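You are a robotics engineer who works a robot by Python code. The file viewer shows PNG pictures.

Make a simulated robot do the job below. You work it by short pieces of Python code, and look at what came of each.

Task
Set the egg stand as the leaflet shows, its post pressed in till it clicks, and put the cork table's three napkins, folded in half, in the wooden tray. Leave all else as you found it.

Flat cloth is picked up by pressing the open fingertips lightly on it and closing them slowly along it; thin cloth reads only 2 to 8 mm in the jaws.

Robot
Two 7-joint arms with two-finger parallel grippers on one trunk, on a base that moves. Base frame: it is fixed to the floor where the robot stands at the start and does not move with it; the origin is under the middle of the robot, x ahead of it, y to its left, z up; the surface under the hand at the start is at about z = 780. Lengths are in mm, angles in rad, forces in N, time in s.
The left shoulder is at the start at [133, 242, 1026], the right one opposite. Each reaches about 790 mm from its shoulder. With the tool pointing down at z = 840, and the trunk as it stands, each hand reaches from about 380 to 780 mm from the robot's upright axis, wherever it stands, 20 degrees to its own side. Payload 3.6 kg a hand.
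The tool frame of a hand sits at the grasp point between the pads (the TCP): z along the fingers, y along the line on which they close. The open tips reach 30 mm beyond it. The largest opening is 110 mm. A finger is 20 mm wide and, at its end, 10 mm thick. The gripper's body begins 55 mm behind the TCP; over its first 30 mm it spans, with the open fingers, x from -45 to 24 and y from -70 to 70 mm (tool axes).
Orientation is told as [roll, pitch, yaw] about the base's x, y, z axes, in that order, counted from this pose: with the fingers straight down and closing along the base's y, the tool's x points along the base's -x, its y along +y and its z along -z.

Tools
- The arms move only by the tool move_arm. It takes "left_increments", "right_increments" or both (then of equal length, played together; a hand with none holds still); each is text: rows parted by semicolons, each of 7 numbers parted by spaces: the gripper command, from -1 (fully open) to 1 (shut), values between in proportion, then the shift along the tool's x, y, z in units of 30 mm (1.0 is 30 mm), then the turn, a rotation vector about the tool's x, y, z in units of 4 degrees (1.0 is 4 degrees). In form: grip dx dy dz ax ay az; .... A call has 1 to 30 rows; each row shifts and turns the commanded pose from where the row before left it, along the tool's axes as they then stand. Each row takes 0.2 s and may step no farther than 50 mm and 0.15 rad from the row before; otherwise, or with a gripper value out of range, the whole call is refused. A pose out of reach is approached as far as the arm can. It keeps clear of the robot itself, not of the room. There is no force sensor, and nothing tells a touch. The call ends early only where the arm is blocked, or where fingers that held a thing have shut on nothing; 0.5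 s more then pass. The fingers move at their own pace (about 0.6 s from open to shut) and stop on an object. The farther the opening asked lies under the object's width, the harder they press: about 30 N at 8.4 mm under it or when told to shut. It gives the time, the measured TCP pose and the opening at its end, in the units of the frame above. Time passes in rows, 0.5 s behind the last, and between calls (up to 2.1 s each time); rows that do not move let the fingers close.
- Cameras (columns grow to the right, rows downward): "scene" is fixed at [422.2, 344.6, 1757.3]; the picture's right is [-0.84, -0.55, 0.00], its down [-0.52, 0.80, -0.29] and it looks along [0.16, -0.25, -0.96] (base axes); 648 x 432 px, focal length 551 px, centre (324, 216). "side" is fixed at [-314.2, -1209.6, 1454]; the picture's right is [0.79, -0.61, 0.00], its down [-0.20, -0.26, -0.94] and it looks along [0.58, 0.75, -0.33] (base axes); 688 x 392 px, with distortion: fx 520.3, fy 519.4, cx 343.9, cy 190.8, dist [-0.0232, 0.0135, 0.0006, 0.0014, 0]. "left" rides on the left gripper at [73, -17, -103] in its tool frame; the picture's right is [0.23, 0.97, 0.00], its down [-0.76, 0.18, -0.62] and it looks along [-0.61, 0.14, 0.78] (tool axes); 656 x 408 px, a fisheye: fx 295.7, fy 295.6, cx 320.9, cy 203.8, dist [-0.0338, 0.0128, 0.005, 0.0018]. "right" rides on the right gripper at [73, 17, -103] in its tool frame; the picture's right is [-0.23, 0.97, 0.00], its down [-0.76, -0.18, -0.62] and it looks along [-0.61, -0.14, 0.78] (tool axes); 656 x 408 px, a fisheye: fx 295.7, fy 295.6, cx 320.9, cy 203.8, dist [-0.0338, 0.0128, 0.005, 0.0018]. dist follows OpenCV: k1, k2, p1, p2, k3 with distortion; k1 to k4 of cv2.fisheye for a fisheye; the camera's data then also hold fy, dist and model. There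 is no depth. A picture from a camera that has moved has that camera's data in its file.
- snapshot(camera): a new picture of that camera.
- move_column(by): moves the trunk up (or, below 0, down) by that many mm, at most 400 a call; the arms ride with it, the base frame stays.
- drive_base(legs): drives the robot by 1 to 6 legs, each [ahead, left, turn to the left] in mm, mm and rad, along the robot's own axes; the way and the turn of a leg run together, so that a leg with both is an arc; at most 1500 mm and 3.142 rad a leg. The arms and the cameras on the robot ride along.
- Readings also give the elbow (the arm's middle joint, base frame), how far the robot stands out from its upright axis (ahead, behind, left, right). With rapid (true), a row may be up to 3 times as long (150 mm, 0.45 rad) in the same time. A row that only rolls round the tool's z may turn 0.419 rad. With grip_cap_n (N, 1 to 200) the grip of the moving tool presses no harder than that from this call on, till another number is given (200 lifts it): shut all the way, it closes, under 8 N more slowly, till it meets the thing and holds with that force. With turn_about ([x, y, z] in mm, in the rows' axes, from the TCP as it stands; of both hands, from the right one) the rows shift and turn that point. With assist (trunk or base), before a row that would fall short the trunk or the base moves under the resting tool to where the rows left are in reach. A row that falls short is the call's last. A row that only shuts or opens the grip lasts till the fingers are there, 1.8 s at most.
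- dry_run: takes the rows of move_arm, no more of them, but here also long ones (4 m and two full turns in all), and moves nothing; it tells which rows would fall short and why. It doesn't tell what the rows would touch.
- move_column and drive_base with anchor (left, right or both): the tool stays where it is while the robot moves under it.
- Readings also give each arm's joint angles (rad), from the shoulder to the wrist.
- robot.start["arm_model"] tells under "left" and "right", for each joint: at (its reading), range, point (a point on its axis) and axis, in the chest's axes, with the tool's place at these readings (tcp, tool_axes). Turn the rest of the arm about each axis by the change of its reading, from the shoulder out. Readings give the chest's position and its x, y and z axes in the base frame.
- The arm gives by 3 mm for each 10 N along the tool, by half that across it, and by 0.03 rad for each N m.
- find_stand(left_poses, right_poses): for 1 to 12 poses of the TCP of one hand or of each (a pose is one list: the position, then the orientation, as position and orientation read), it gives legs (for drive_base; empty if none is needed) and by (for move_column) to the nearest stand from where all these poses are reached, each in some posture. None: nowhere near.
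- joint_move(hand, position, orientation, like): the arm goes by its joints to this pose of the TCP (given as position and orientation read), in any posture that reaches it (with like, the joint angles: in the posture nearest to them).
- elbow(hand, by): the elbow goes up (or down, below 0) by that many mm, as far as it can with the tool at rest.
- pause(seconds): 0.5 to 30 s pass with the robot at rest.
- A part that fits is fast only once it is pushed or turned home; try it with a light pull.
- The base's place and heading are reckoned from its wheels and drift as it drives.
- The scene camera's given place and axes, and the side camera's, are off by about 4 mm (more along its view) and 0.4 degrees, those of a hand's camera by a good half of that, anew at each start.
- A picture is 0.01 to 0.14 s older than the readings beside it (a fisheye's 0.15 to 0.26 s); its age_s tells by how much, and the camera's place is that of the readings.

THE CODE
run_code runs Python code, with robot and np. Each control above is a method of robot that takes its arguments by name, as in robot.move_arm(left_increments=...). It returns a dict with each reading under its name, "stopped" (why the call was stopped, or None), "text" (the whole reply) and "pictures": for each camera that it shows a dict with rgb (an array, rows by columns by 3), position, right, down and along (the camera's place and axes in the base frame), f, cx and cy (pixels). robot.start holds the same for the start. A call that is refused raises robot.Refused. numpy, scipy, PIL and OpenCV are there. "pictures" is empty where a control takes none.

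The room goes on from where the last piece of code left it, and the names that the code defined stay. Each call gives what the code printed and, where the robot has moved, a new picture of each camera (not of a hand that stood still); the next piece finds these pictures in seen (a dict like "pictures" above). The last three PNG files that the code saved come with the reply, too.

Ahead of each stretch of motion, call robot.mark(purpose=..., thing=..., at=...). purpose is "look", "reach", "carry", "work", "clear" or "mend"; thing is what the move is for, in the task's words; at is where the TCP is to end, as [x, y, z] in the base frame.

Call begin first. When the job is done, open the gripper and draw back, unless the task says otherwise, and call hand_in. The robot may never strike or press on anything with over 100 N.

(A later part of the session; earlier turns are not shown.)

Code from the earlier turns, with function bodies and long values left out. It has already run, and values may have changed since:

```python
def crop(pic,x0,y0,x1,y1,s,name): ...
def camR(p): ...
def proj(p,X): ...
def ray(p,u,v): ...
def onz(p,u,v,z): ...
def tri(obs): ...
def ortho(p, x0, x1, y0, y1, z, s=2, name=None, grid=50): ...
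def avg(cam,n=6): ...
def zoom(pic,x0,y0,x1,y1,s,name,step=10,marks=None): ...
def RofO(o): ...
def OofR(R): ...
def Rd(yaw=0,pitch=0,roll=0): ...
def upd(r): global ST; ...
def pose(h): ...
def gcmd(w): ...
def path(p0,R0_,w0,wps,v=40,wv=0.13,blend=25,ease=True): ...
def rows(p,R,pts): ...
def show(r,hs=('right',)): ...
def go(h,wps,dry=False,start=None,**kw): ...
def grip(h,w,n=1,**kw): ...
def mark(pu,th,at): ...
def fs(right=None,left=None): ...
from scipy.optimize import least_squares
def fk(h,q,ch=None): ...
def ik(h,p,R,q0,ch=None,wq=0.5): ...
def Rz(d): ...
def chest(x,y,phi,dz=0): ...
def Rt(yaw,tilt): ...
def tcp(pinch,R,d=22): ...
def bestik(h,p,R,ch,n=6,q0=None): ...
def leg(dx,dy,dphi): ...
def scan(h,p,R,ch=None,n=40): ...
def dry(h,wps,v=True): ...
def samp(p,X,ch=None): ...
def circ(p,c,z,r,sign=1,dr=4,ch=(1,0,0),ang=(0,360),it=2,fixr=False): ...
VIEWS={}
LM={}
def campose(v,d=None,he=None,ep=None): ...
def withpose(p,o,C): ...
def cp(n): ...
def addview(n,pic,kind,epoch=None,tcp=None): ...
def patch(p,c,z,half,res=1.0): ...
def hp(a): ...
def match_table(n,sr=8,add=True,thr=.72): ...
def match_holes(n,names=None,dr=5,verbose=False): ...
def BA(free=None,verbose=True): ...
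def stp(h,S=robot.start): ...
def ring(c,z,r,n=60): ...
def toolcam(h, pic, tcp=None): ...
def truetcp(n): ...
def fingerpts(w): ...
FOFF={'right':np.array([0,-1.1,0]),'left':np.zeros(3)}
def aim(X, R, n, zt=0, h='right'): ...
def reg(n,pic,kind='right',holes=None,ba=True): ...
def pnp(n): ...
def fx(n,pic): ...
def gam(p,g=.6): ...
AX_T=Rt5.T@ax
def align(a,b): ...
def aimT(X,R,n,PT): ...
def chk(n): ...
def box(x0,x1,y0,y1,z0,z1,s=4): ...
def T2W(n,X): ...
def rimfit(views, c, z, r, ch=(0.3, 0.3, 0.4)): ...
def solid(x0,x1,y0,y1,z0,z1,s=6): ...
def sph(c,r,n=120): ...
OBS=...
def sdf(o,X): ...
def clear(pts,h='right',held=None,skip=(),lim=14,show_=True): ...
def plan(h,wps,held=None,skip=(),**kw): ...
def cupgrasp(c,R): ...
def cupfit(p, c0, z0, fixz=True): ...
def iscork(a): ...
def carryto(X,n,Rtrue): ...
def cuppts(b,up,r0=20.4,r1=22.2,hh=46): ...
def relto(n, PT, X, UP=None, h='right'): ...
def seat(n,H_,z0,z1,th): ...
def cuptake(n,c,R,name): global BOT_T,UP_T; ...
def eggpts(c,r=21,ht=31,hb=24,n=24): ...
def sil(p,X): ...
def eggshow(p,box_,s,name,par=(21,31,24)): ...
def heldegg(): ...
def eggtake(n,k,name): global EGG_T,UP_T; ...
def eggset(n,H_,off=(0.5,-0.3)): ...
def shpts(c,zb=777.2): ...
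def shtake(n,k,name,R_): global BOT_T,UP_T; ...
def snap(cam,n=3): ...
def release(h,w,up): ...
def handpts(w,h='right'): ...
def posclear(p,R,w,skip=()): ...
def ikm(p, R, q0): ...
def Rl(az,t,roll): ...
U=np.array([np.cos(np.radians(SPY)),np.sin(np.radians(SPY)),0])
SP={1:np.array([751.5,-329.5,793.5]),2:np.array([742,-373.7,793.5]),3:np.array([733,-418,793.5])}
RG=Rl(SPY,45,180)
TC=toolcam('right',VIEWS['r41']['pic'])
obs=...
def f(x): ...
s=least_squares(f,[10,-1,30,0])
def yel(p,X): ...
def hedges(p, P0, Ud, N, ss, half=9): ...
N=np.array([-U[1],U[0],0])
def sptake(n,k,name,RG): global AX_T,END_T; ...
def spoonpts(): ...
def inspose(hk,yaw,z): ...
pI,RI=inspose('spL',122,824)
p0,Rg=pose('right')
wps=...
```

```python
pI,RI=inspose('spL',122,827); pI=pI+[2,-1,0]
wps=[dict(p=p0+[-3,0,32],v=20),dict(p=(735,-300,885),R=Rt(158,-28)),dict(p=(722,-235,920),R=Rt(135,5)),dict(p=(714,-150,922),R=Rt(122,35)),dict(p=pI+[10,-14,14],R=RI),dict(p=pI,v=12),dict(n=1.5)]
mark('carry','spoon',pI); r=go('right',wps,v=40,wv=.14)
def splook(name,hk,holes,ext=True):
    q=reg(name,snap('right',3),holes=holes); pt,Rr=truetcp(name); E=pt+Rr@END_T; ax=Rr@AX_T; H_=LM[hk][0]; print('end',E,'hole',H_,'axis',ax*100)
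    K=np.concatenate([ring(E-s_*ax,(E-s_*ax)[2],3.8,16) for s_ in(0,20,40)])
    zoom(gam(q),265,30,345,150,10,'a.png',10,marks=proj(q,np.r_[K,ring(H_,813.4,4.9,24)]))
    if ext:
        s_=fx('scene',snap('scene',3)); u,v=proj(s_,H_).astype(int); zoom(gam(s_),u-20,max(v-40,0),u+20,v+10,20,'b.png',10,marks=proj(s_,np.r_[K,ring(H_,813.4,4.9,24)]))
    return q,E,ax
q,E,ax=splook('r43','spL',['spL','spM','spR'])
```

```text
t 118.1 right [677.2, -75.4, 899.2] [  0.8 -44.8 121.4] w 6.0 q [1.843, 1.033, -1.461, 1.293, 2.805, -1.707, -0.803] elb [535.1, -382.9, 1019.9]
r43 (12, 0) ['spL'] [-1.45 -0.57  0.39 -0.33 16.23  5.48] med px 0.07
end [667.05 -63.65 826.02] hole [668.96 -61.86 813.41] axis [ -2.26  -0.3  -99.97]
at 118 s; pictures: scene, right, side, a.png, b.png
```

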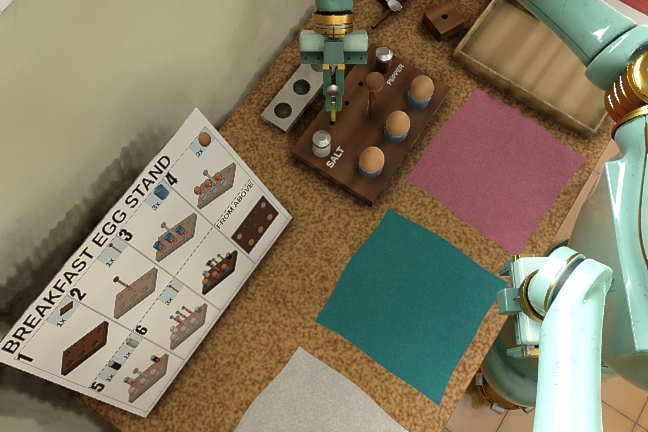

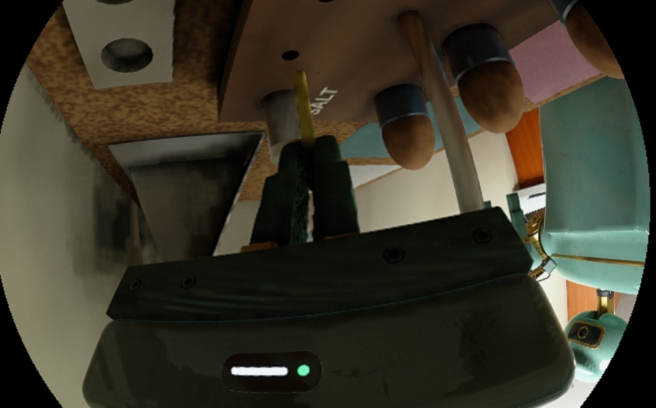

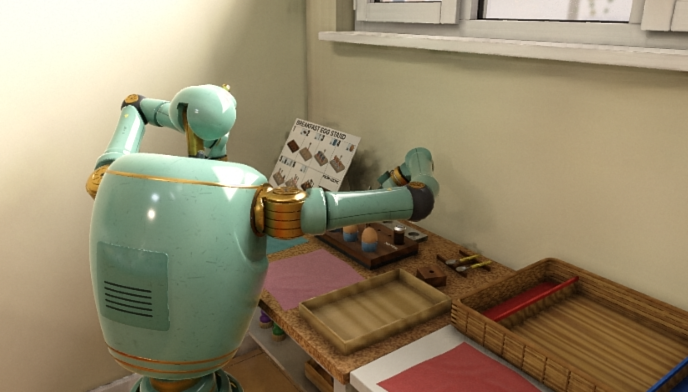

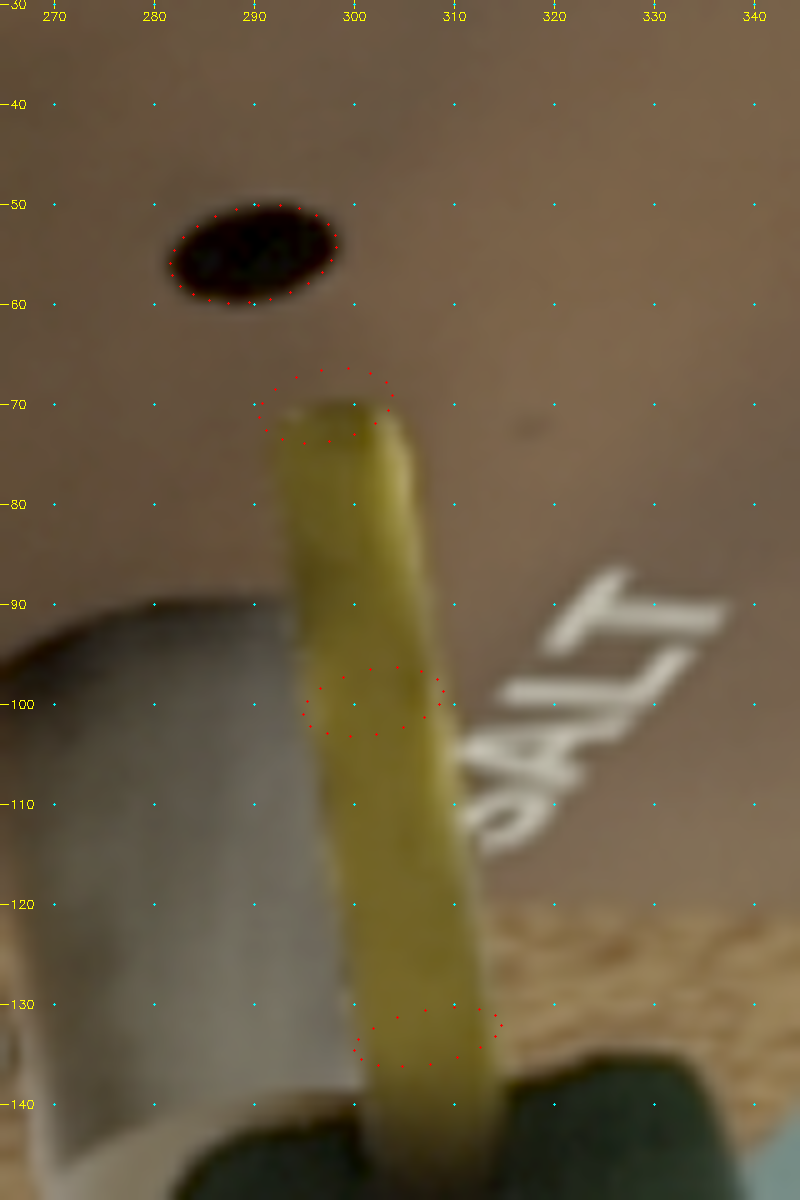

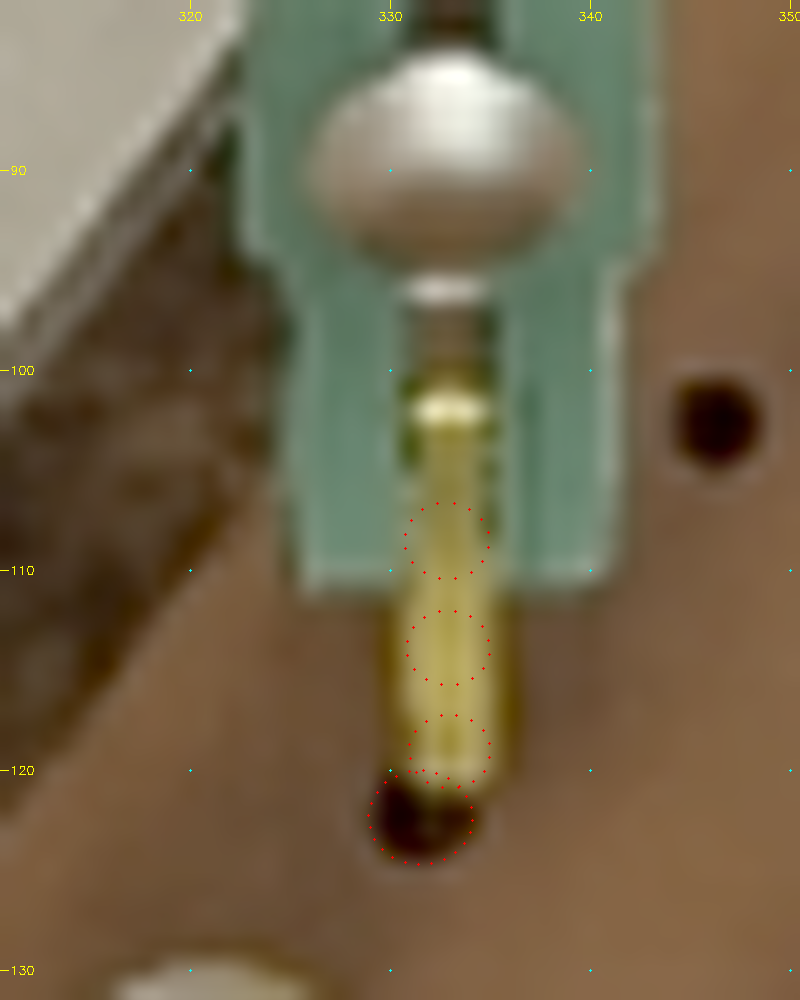

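```python
END_T=END_T-1.3*AX_T+0.5*np.array([-.707,0,.707])
def sprel(n,hk,z):
    pt,Rr=truetcp(n); Rn=align(Rr@AX_T,np.array([0,0,-1.]))@Rr; H_=LM[hk][0]; return aimT((H_[0],H_[1],z),Rn,n,END_T)
p,R=sprel('r43','spL',816); print(p)
wps=[dict(p=p,R=R),dict(n=1.5)]
if plan('right',wps+[dict(p=p-[0,0,22])],v=6):
    mark('carry','spoon',p); go('right',wps,v=6)
    q,E,ax=splook('r44','spL',['spM'])
```

```text
[677.71 -74.25 888.02]
clear: {('body', 'knob'): (6.6, 6.5)}
9 every row is in reach
t 119.2 right [677.6, -74.5, 888.0] [ -1.4 -43.9 122.9] w 6.0 q [1.817, 1.042, -1.452, 1.318, 2.754, -1.656, -0.84] elb [534.1, -386.0, 1015.0]
r44 (7, 0) [] [-1.08  2.66 -1.24  4.54 10.56  3.32] med px 0.74
end [670.36 -58.61 814.29] hole [668.96 -61.86 813.41] axis [  1.52   0.33 -99.99]
at 119 s; pictures: scene, right, side, a.png, b.png
```

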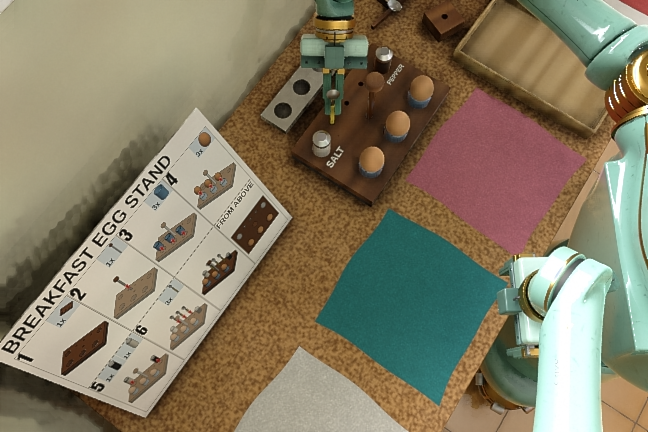

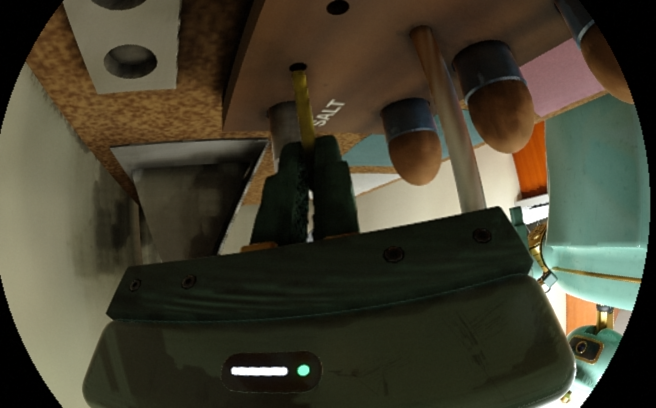

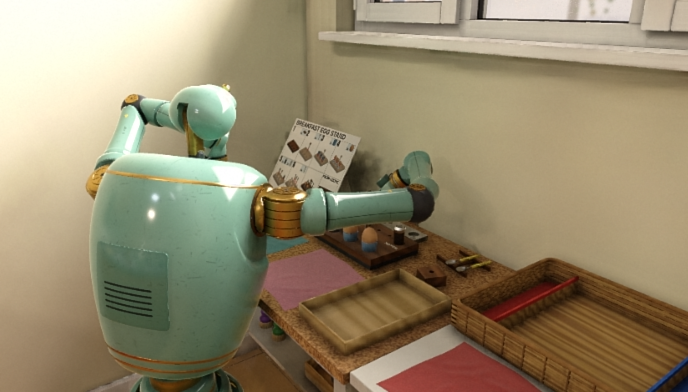

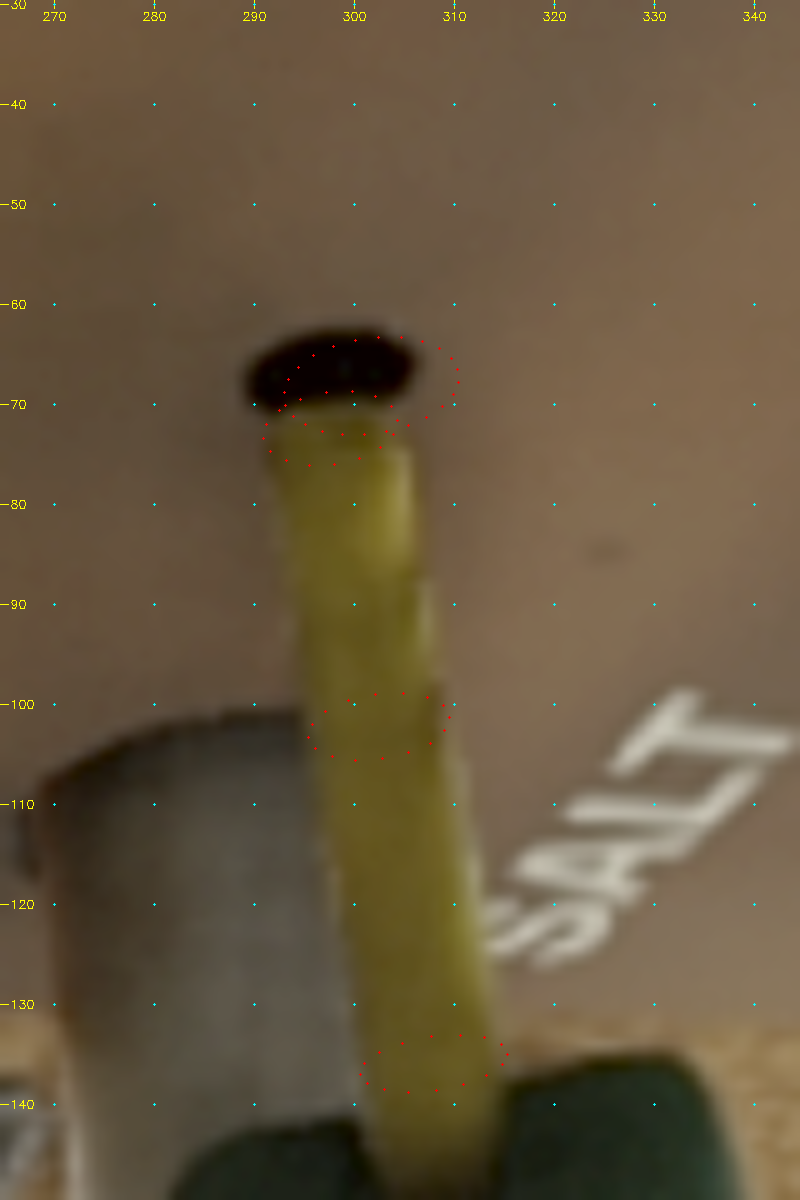

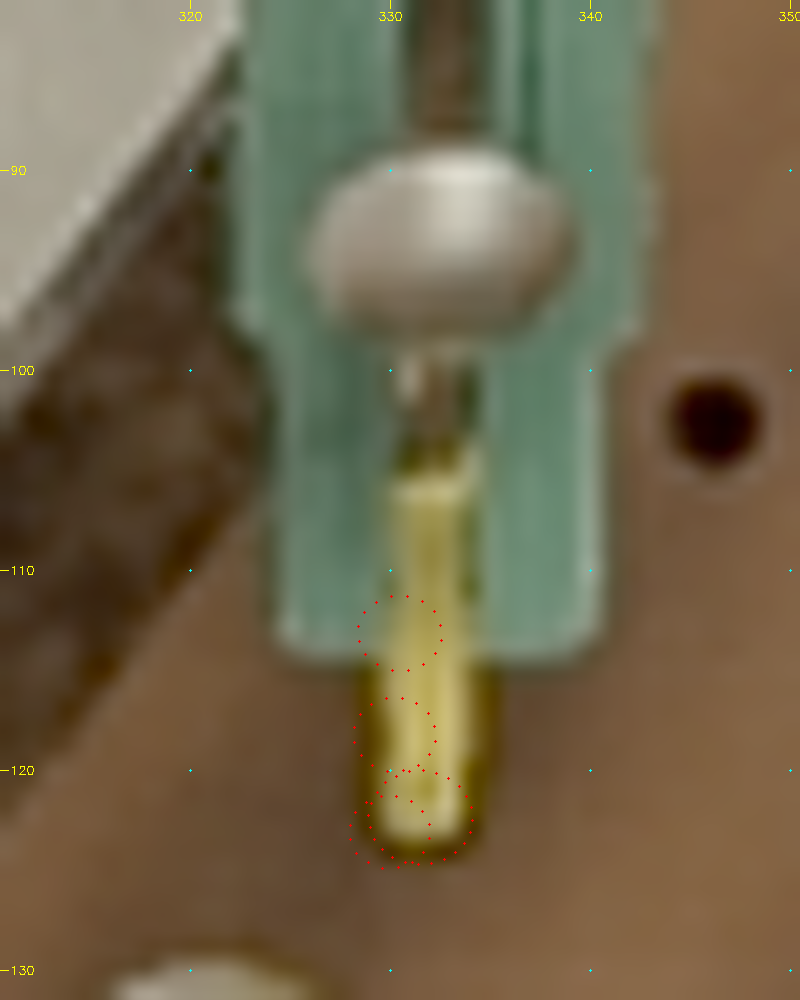

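```python
p0,Rg=pose('right'); tg=p0+[0.4,-0.6,-21]
mark('carry','spoon',tg); go('right',[dict(p=p0+[0.4,-0.6,-1],n=1),dict(p=tg),dict(n=1)],v=6); print(tg)
q=snap('right',3); zoom(gam(q),265,30,345,150,8,'a.png',10)
s_=snap('scene',3); zoom(gam(s_),311,82,351,132,16,'b.png',10)
```

```text
t 120.7 right [678.2, -76.3, 885.4] [ -2.3 -45.5 123.5] w 6.0 q [1.785, 1.042, -1.435, 1.297, 2.77, -1.646, -0.878] elb [533.1, -385.9, 1010.9]
[678.  -75.1 867. ]
at 121 s; pictures: scene, side, a.png, b.png
```

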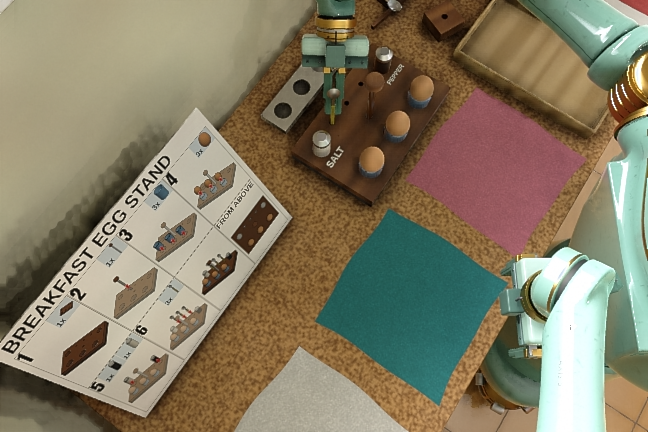

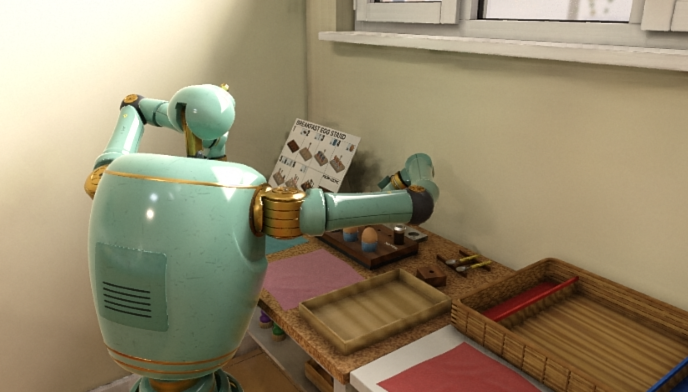

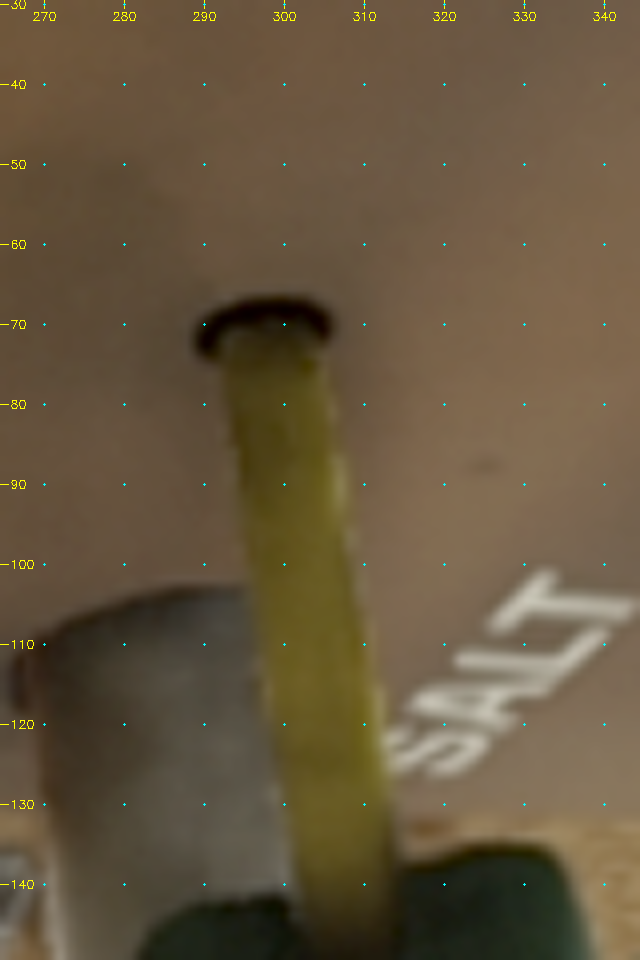

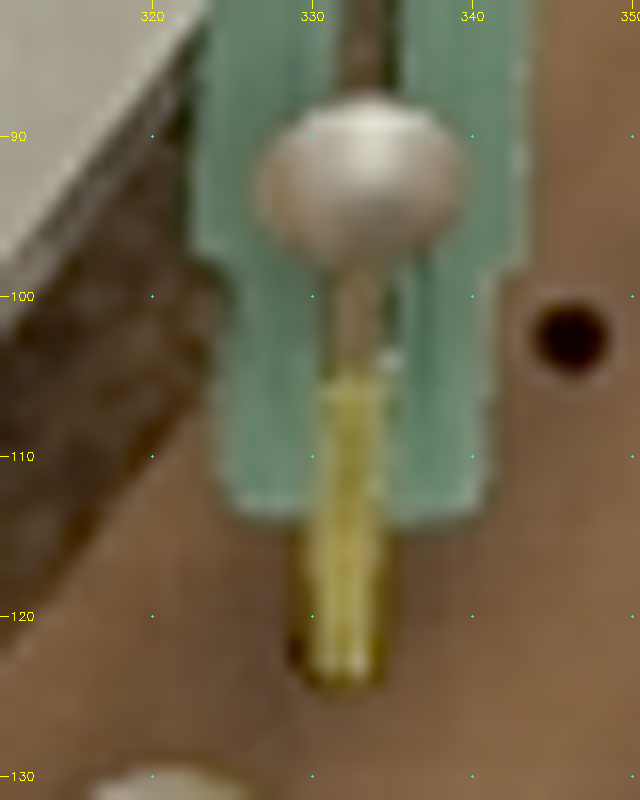

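```python
p0,Rg=pose('right'); toward=np.array([.545,-.839,0]); leftv=np.array([.839,.545,0])
mark('mend','spoon',p0+[0,0,2])
go('right',[dict(p=p0+[0,0,20.7]),dict(p=p0+[0,0,20.7]+1.7*toward+.4*leftv,n=1),dict(n=1)],v=10)
q=snap('right',3); zoom(gam(q),275,50,325,100,16,'a.png',10)
s_=snap('scene',3); zoom(gam(s_),316,102,346,132,24,'b.png',10)
```

```text
t 122.0 right [679.2, -75.3, 888.1] [ -1.3 -44.  122.9] w 6.0 q [1.808, 1.038, -1.436, 1.306, 2.756, -1.674, -0.836] elb [534.1, -384.0, 1014.1]
at 122 s; pictures: scene, side, a.png, b.png
```

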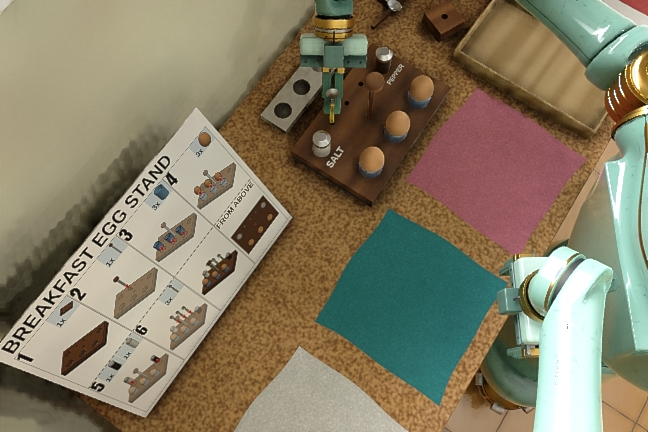

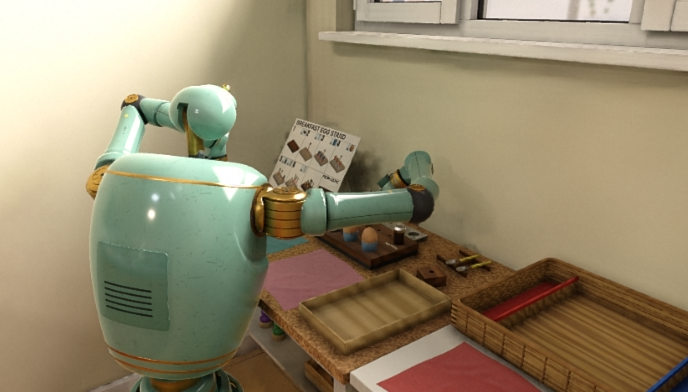

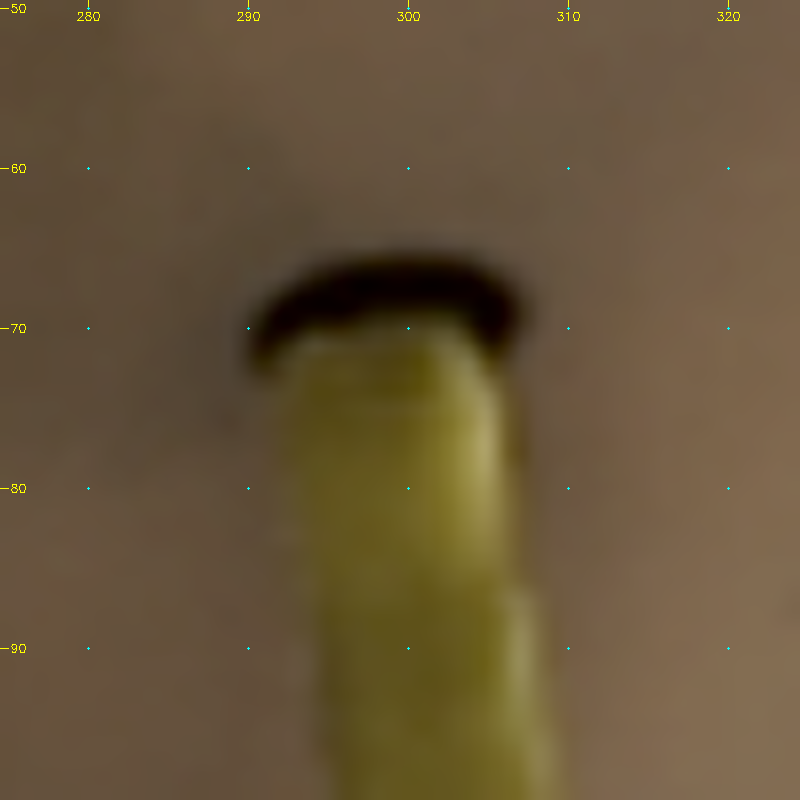

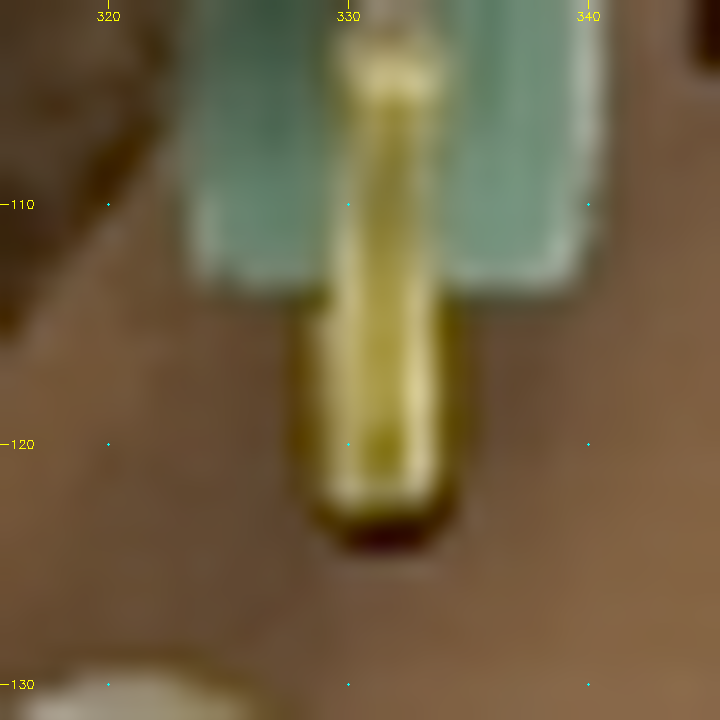

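```python
p0,Rg=pose('right'); dl=-1.0*toward-.2*leftv
mark('carry','spoon',p0+dl+[0,0,-7]); go('right',[dict(p=p0+dl+[0,0,-.5],n=1),dict(p=p0+dl+[0,0,-7]),dict(n=1)],v=3.5); print(p0+dl+[0,0,-7])
q=snap('right',3); zoom(gam(q),275,50,325,100,16,'a.png',10)
s_=snap('scene',3); zoom(gam(s_),316,102,346,132,24,'b.png',10)
```

```text
t 123.3 right [678.5, -74.5, 881.6] [ -1.1 -44.1 122.8] w 6.0 q [1.791, 1.037, -1.433, 1.306, 2.751, -1.662, -0.848] elb [534.1, -384.2, 1011.0]
[678.49 -74.57 881.1 ]
at 123 s; pictures: scene, right, side, a.png, b.png
```

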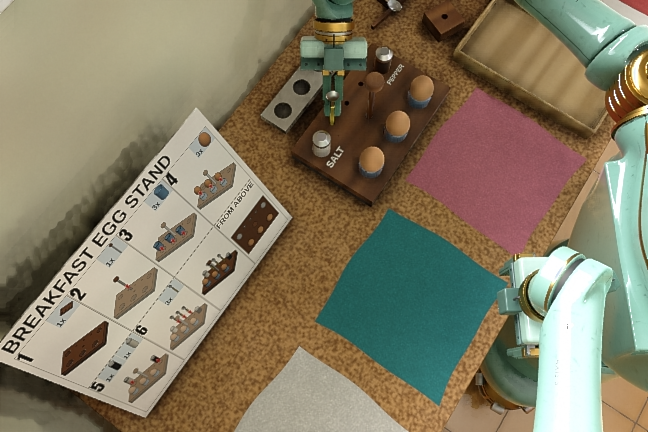

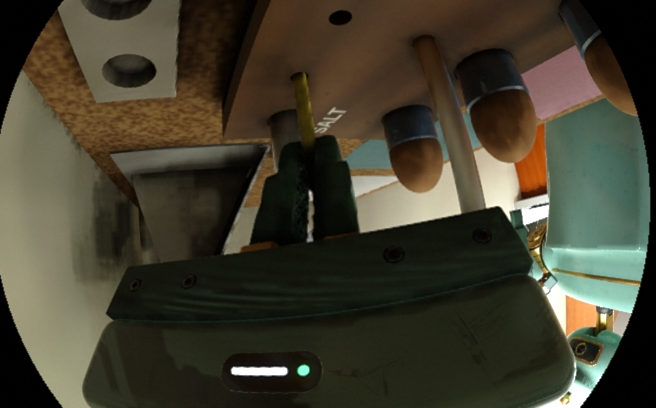

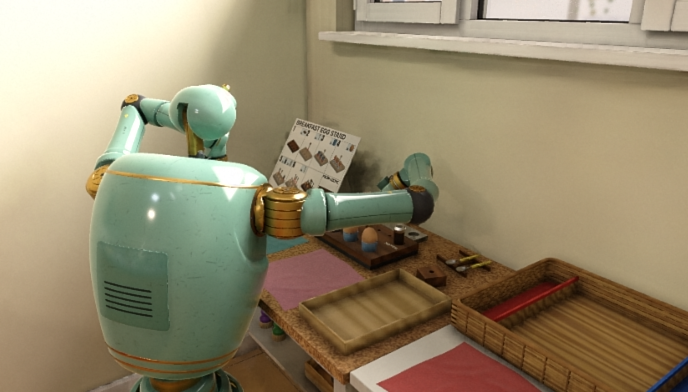

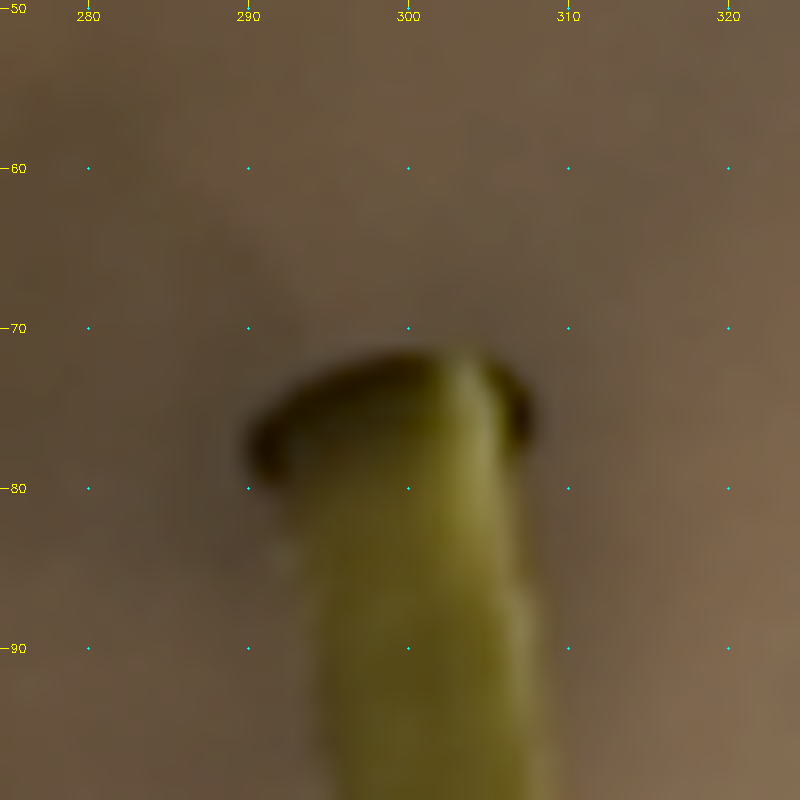

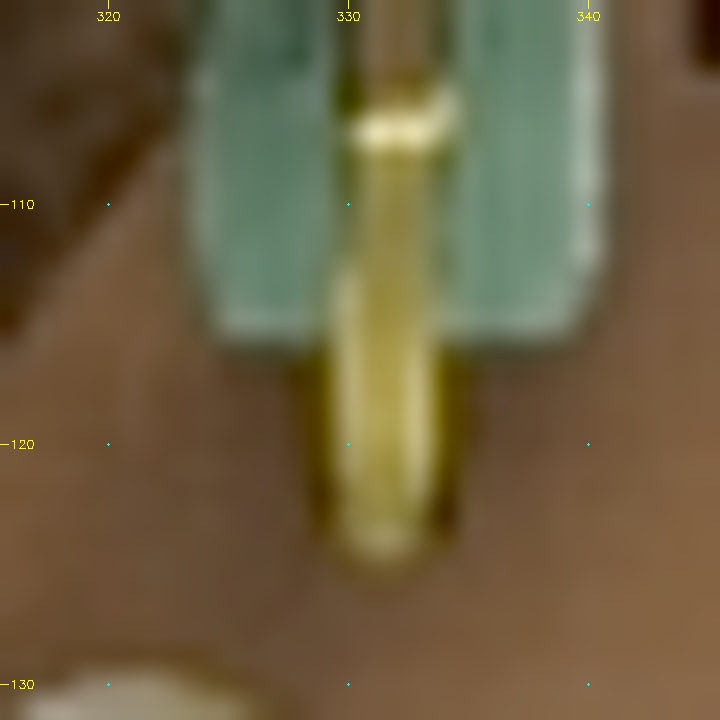

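```python
def reg2(n,pic,prev,holes,manual=None,sr=4):
    addview(n,pic,'right'); v=VIEWS[n]; v['d']=VIEWS[prev]['d'].copy() if isinstance(prev,str) else np.array(prev,float)
    for it in range(2):
        a=match_table(n,sr=sr,thr=.7,add=False); b=match_holes(n,holes,dr=3) if holes else []
        for k,uv in (manual or {}).items(): v['obs'][k]=(np.array(uv,float),.2)
        pnp(n)
    print(n,a,b,v['d'],'med px %.2f'%v['err']); return cp(n)
r45=reg2('r45',q,'r43',['spM'],{'spL':(298.8,76.4)})
pt,Rr=truetcp('r45'); print(pt+Rr@END_T,LM['spL'][0],Rr@AX_T*100); END1=END_T.copy(); ENDCAL=Rr.T@(LM['spL'][0]-[0,0,4.3]-pt); print(END_T,ENDCAL)
p0,Rg=pose('right'); mark('carry','spoon',p0+[0,0,-15.5]); go('right',[dict(p=p0+[0,0,-15.5]),dict(n=1)],v=5); print(p0+[0,0,-15.5])
```

```text
r45 (3, 0) ['spM'] [-1.92 -0.72  1.71 -0.09 14.44  5.49] med px 0.20
[669.67 -62.28 810.85] [668.96 -61.86 813.41] [   0.55   -0.03 -100.  ]
[40.41 -0.98 61.9 ] [41.11 -0.6  63.65]
t 124.6 right [678.5, -74.8, 866.2] [ -1.2 -44.  122.9] w 6.0 q [1.756, 1.037, -1.428, 1.307, 2.73, -1.63, -0.881] elb [532.9, -385.2, 1004.8]
[678.5 -74.5 866.1]
at 125 s; pictures: scene, right, side
```

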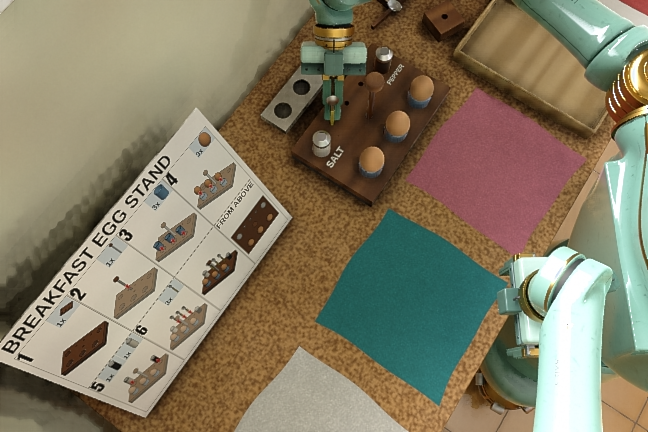

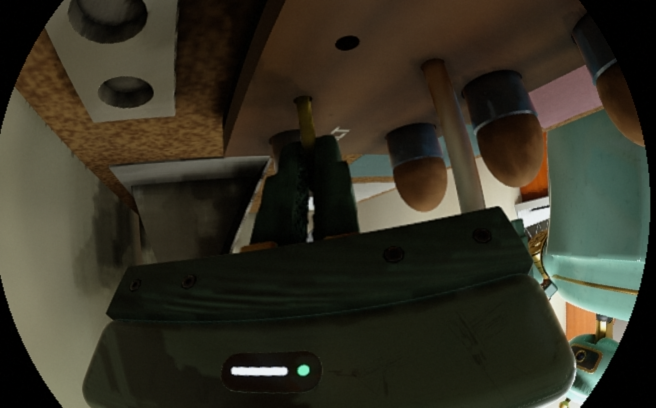

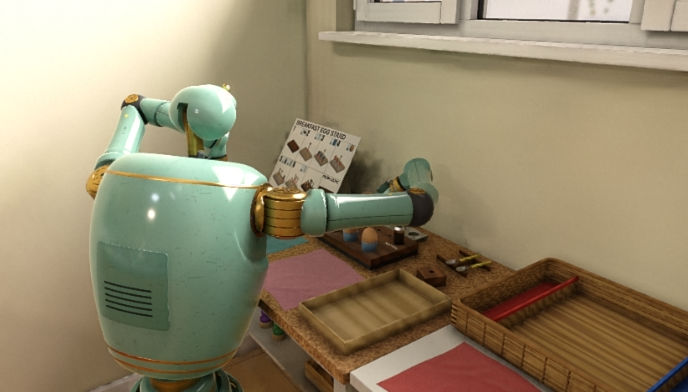

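```python
def spgo(k,hk_done,yaw,RG):
    mark('clear','spoon',pose('right')[0]+[20,-30,20]); release('right',24,0)
    H_=LM[hk_done][0]; OBS['spoon'+hk_done]=('c',H_[0],H_[1],14,875,914)
    p0,Rg=pose('right'); back=np.array([-np.cos(np.radians(yaw)),-np.sin(np.radians(yaw)),0])
    pin=SP[k]+14*U; ph,Rh=aim(pin+[0,0,24],RG,'r41',23)
    return p0,back,ph,Rh
p0,back,ph,Rh=spgo(2,'spL',122,RG)
wps=[dict(p=p0+28*back+[4,0,20],v=18),dict(p=(714,-160,915),R=Rt(124,32)),dict(p=(724,-260,915),R=Rt(138,2)),dict(p=(733,-340,880),R=Rt(158,-28)),dict(p=ph+[-2,2,10],R=Rh),dict(p=ph,v=15),dict(n=1)]
if plan('right',wps,v=42,wv=.145):
    mark('reach','spoon',ph); r=go('right',wps,v=42,wv=.145)
    r46=reg2('r46',snap('right',3),'r41',[])
    print(hedges(r46,SP[2],U,N,[5,20,35,55,65])[:,1:].T.ravel())
    zoom(snap('scene',2),300,40,420,170,8,'a.png',0)
```

```text
t 125.2 right [678.6, -74.8, 865.5] [ -1.4 -44.1 122.9] w 23.9 q [1.752, 1.037, -1.426, 1.306, 2.728, -1.627, -0.885] elb [532.9, -385.1, 1004.1]
clear: {('finger', 'spoonspL'): (0.7, 0.0), ('body', 'knob'): (13.4, 0.0)}
18 every row is in reach
t 129.2 right [741.8, -371.9, 837.7] [  0.3  45.3 169.3] w 23.9 q [1.709, 1.709, -1.58, 1.983, 1.086, -1.264, -1.461] elb [402.1, -542.1, 1028.0]
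r46 (57, 0) [] [-3.37 -0.64 -3.11  6.52  6.52 -2.98] med px 0.13
[-0.3  -0.15 -0.05  0.05  0.05  7.    7.9   7.7   7.5   7.3 ]
at 129 s; pictures: scene, right, side, a.png
```

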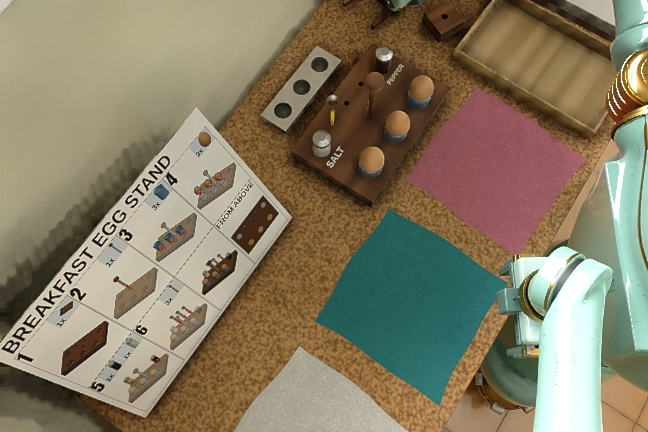

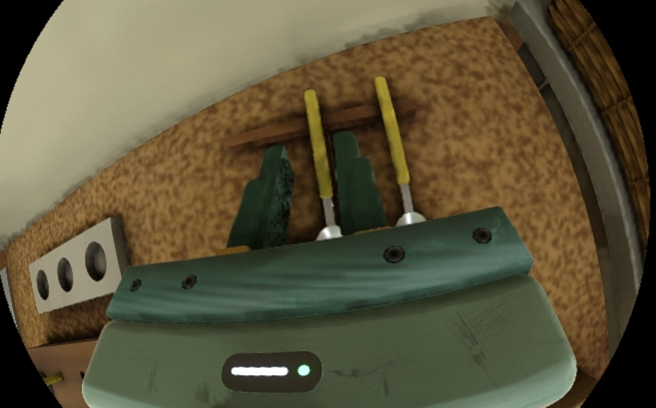

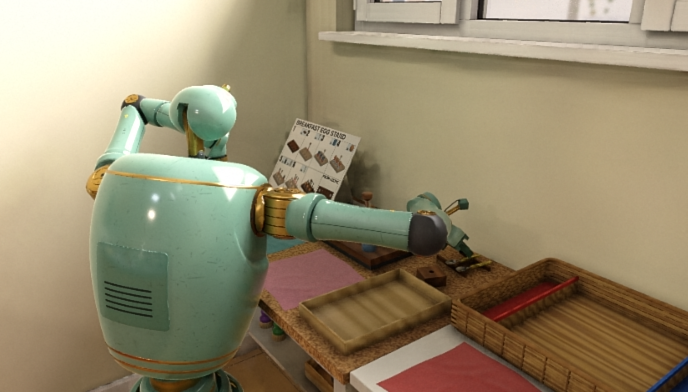

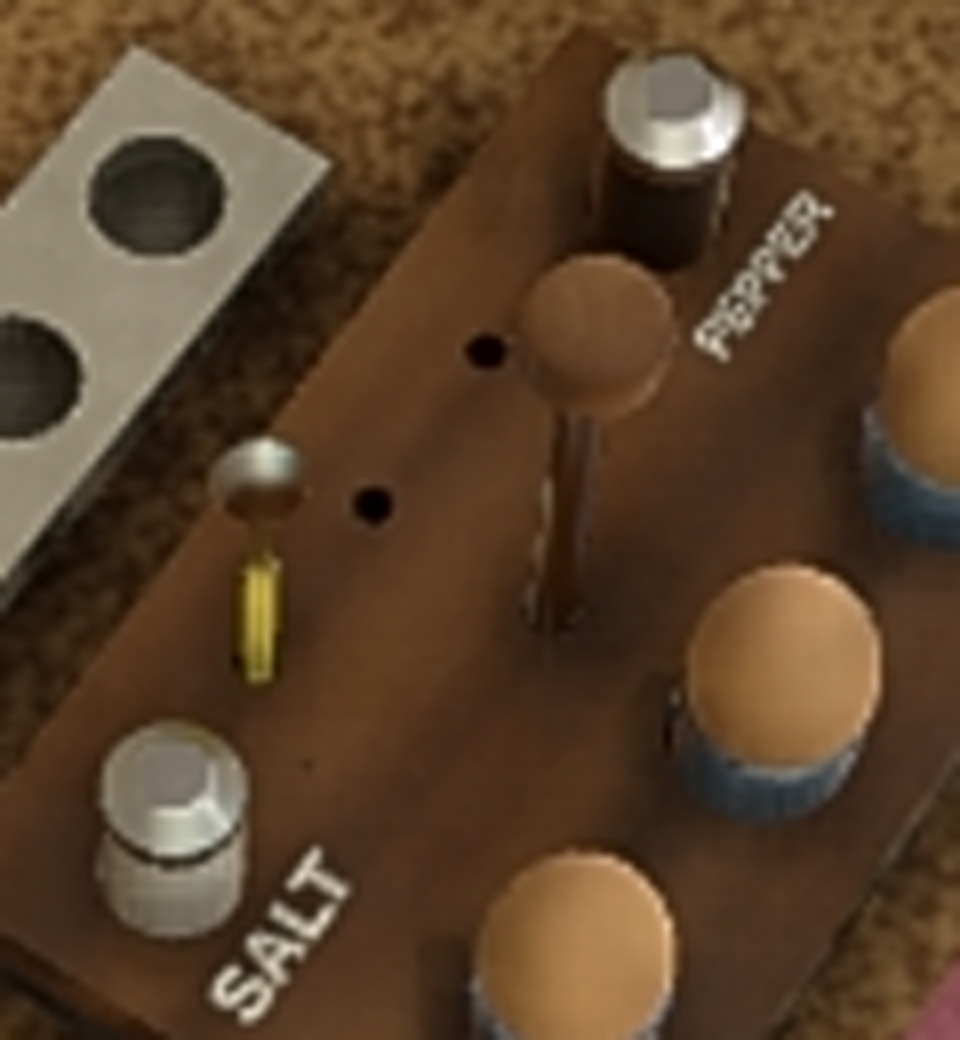

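```python
def sptake(n,k,name,RG,ztold):
    global END_T,AX_T
    pin=SP[k]+14*U+[0,0,.3]
    p,R=aim(pin,RG,n,23); p[2]=ztold; mark('reach','spoon',p); print('target',p)
    go('right',[dict(p=p,R=R,w=22)],v=12); grip('right',0)
    q=reg2(name,snap('right',3),n,[]); pt,Rr=truetcp(name)
    e=hedges(q,SP[k],U,N,[30,40,50,60]); print(e[:,1:].T.ravel()); co=np.polyfit(e[:,0],e[:,1],1)
    End=SP[k]+69.7*U+N*np.polyval(co,69.7)+[0,0,.3]; ax=U+co[0]*N; ax/=np.linalg.norm(ax)
    END_T=Rr.T@(End-pt); AX_T=Rr.T@ax; print(END_T,AX_T*100)
    END_T=END_T-.7*AX_T+1.1*np.array([-.707,0,.707])+[0,.1,0]
    zoom(gam(q),270,50,340,150,8,'c.png',10,marks=proj(q,np.r_[[End-s_*ax+w_*N for s_ in range(0,71,5) for w_ in(-3.8,3.8)]])); return Rr
Rr=sptake('r46',2,'r47',RG,814.2)
OBS['spoonspL']=('c',669,-62,13,813,914)
def spcarry(hk,yaw,dprev,via):
    R=Rt(yaw,45); R=align(R@AX_T,np.array([0,0,-1.]))@R; H_=LM[hk][0]; pI,RI=aimT((H_[0],H_[1],821),R,dprev,END_T)
    p0,Rg=pose('right'); back=np.array([-np.cos(np.radians(yaw)),-np.sin(np.radians(yaw)),0])
    wps=[dict(p=p0+[-3,0,32],v=20)]+via+[dict(p=pI+16*back+[0,0,16],R=RI),dict(p=pI,v=12),dict(n=1.5)]
    if plan('right',wps,held=(7,spoonpts()),v=40,wv=.14):
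        mark('carry','spoon',pI); go('right',wps,v=40,wv=.14); return True
ok=spcarry('spM',116,'r43',[dict(p=(730,-335,885),R=Rt(156,-28)),dict(p=(720,-265,920),R=Rt(132,5)),dict(p=(708,-185,922),R=Rt(118,35))])
def splook2(name,prev,hk,holes):
    q=reg2(name,snap('right',3),prev,holes); pt,Rr=truetcp(name); E=pt+Rr@END_T; ax=Rr@AX_T; H_=LM[hk][0]; print('end',E,'hole',H_,'axis',ax*100)
    K=np.concatenate([ring(E-s_*ax,(E-s_*ax)[2],3.6,16) for s_ in(0,20)])
    zoom(gam(q),270,35,330,110,14,'a.png',10,marks=proj(q,np.r_[K,ring(H_,813.4,4.9,24)]))
    s_=fx('scene',snap('scene',3)); u,v=proj(s_,H_).astype(int); zoom(gam(s_),u-15,max(v-22,0),u+15,v+8,24,'b.png',10,marks=proj(s_,np.r_[K,ring(H_,813.4,4.9,24)]))
    return q,E,ax
if ok: q,E,ax=splook2('r48','r43','spM',['spM','spR'])
```

```text
target [ 741.29 -373.27  814.2 ]
t 130.3 right [740.6, -373.2, 813.7] [  0.8  45.6 169.7] w 20.9 q [1.663, 1.693, -1.62, 1.97, 0.995, -1.206, -1.41] elb [406.0, -538.9, 1026.0]
t 130.9 right [741.4, -373.2, 813.7] [  0.8  45.6 169.7] w 10.8 q [1.663, 1.691, -1.62, 1.969, 0.998, -1.206, -1.414] elb [406.0, -538.9, 1026.0]
r47 (58, 0) [] [-2.96 -0.86 -5.3   7.32  9.02 -4.35] med px 0.13
[-0.65 -0.5  -0.6  -0.85  7.5   7.4   7.2   7.3 ]
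[41.36 -0.17 62.05] [70.68  0.86 70.74]
clear: {('held', 'stand'): (7.0, 18.0)}
20 every row is in reach
t 135.2 right [674.7, -123.2, 899.7] [ -2.5 -45.4 117.2] w 6.2 q [1.799, 1.22, -1.414, 1.447, 2.749, -1.6, -0.813] elb [510.2, -435.2, 1015.9]
r48 (1, 0) [] [-2.97 -0.01 -1.31  0.63  4.04  2.08] med px 0.09
end [ 666.51 -107.51  826.15] hole [ 667.92 -112.07  813.42] axis [  1.28   1.7  -99.98]
at 135 s; pictures: scene, right, side, c.png, a.png, b.png
```

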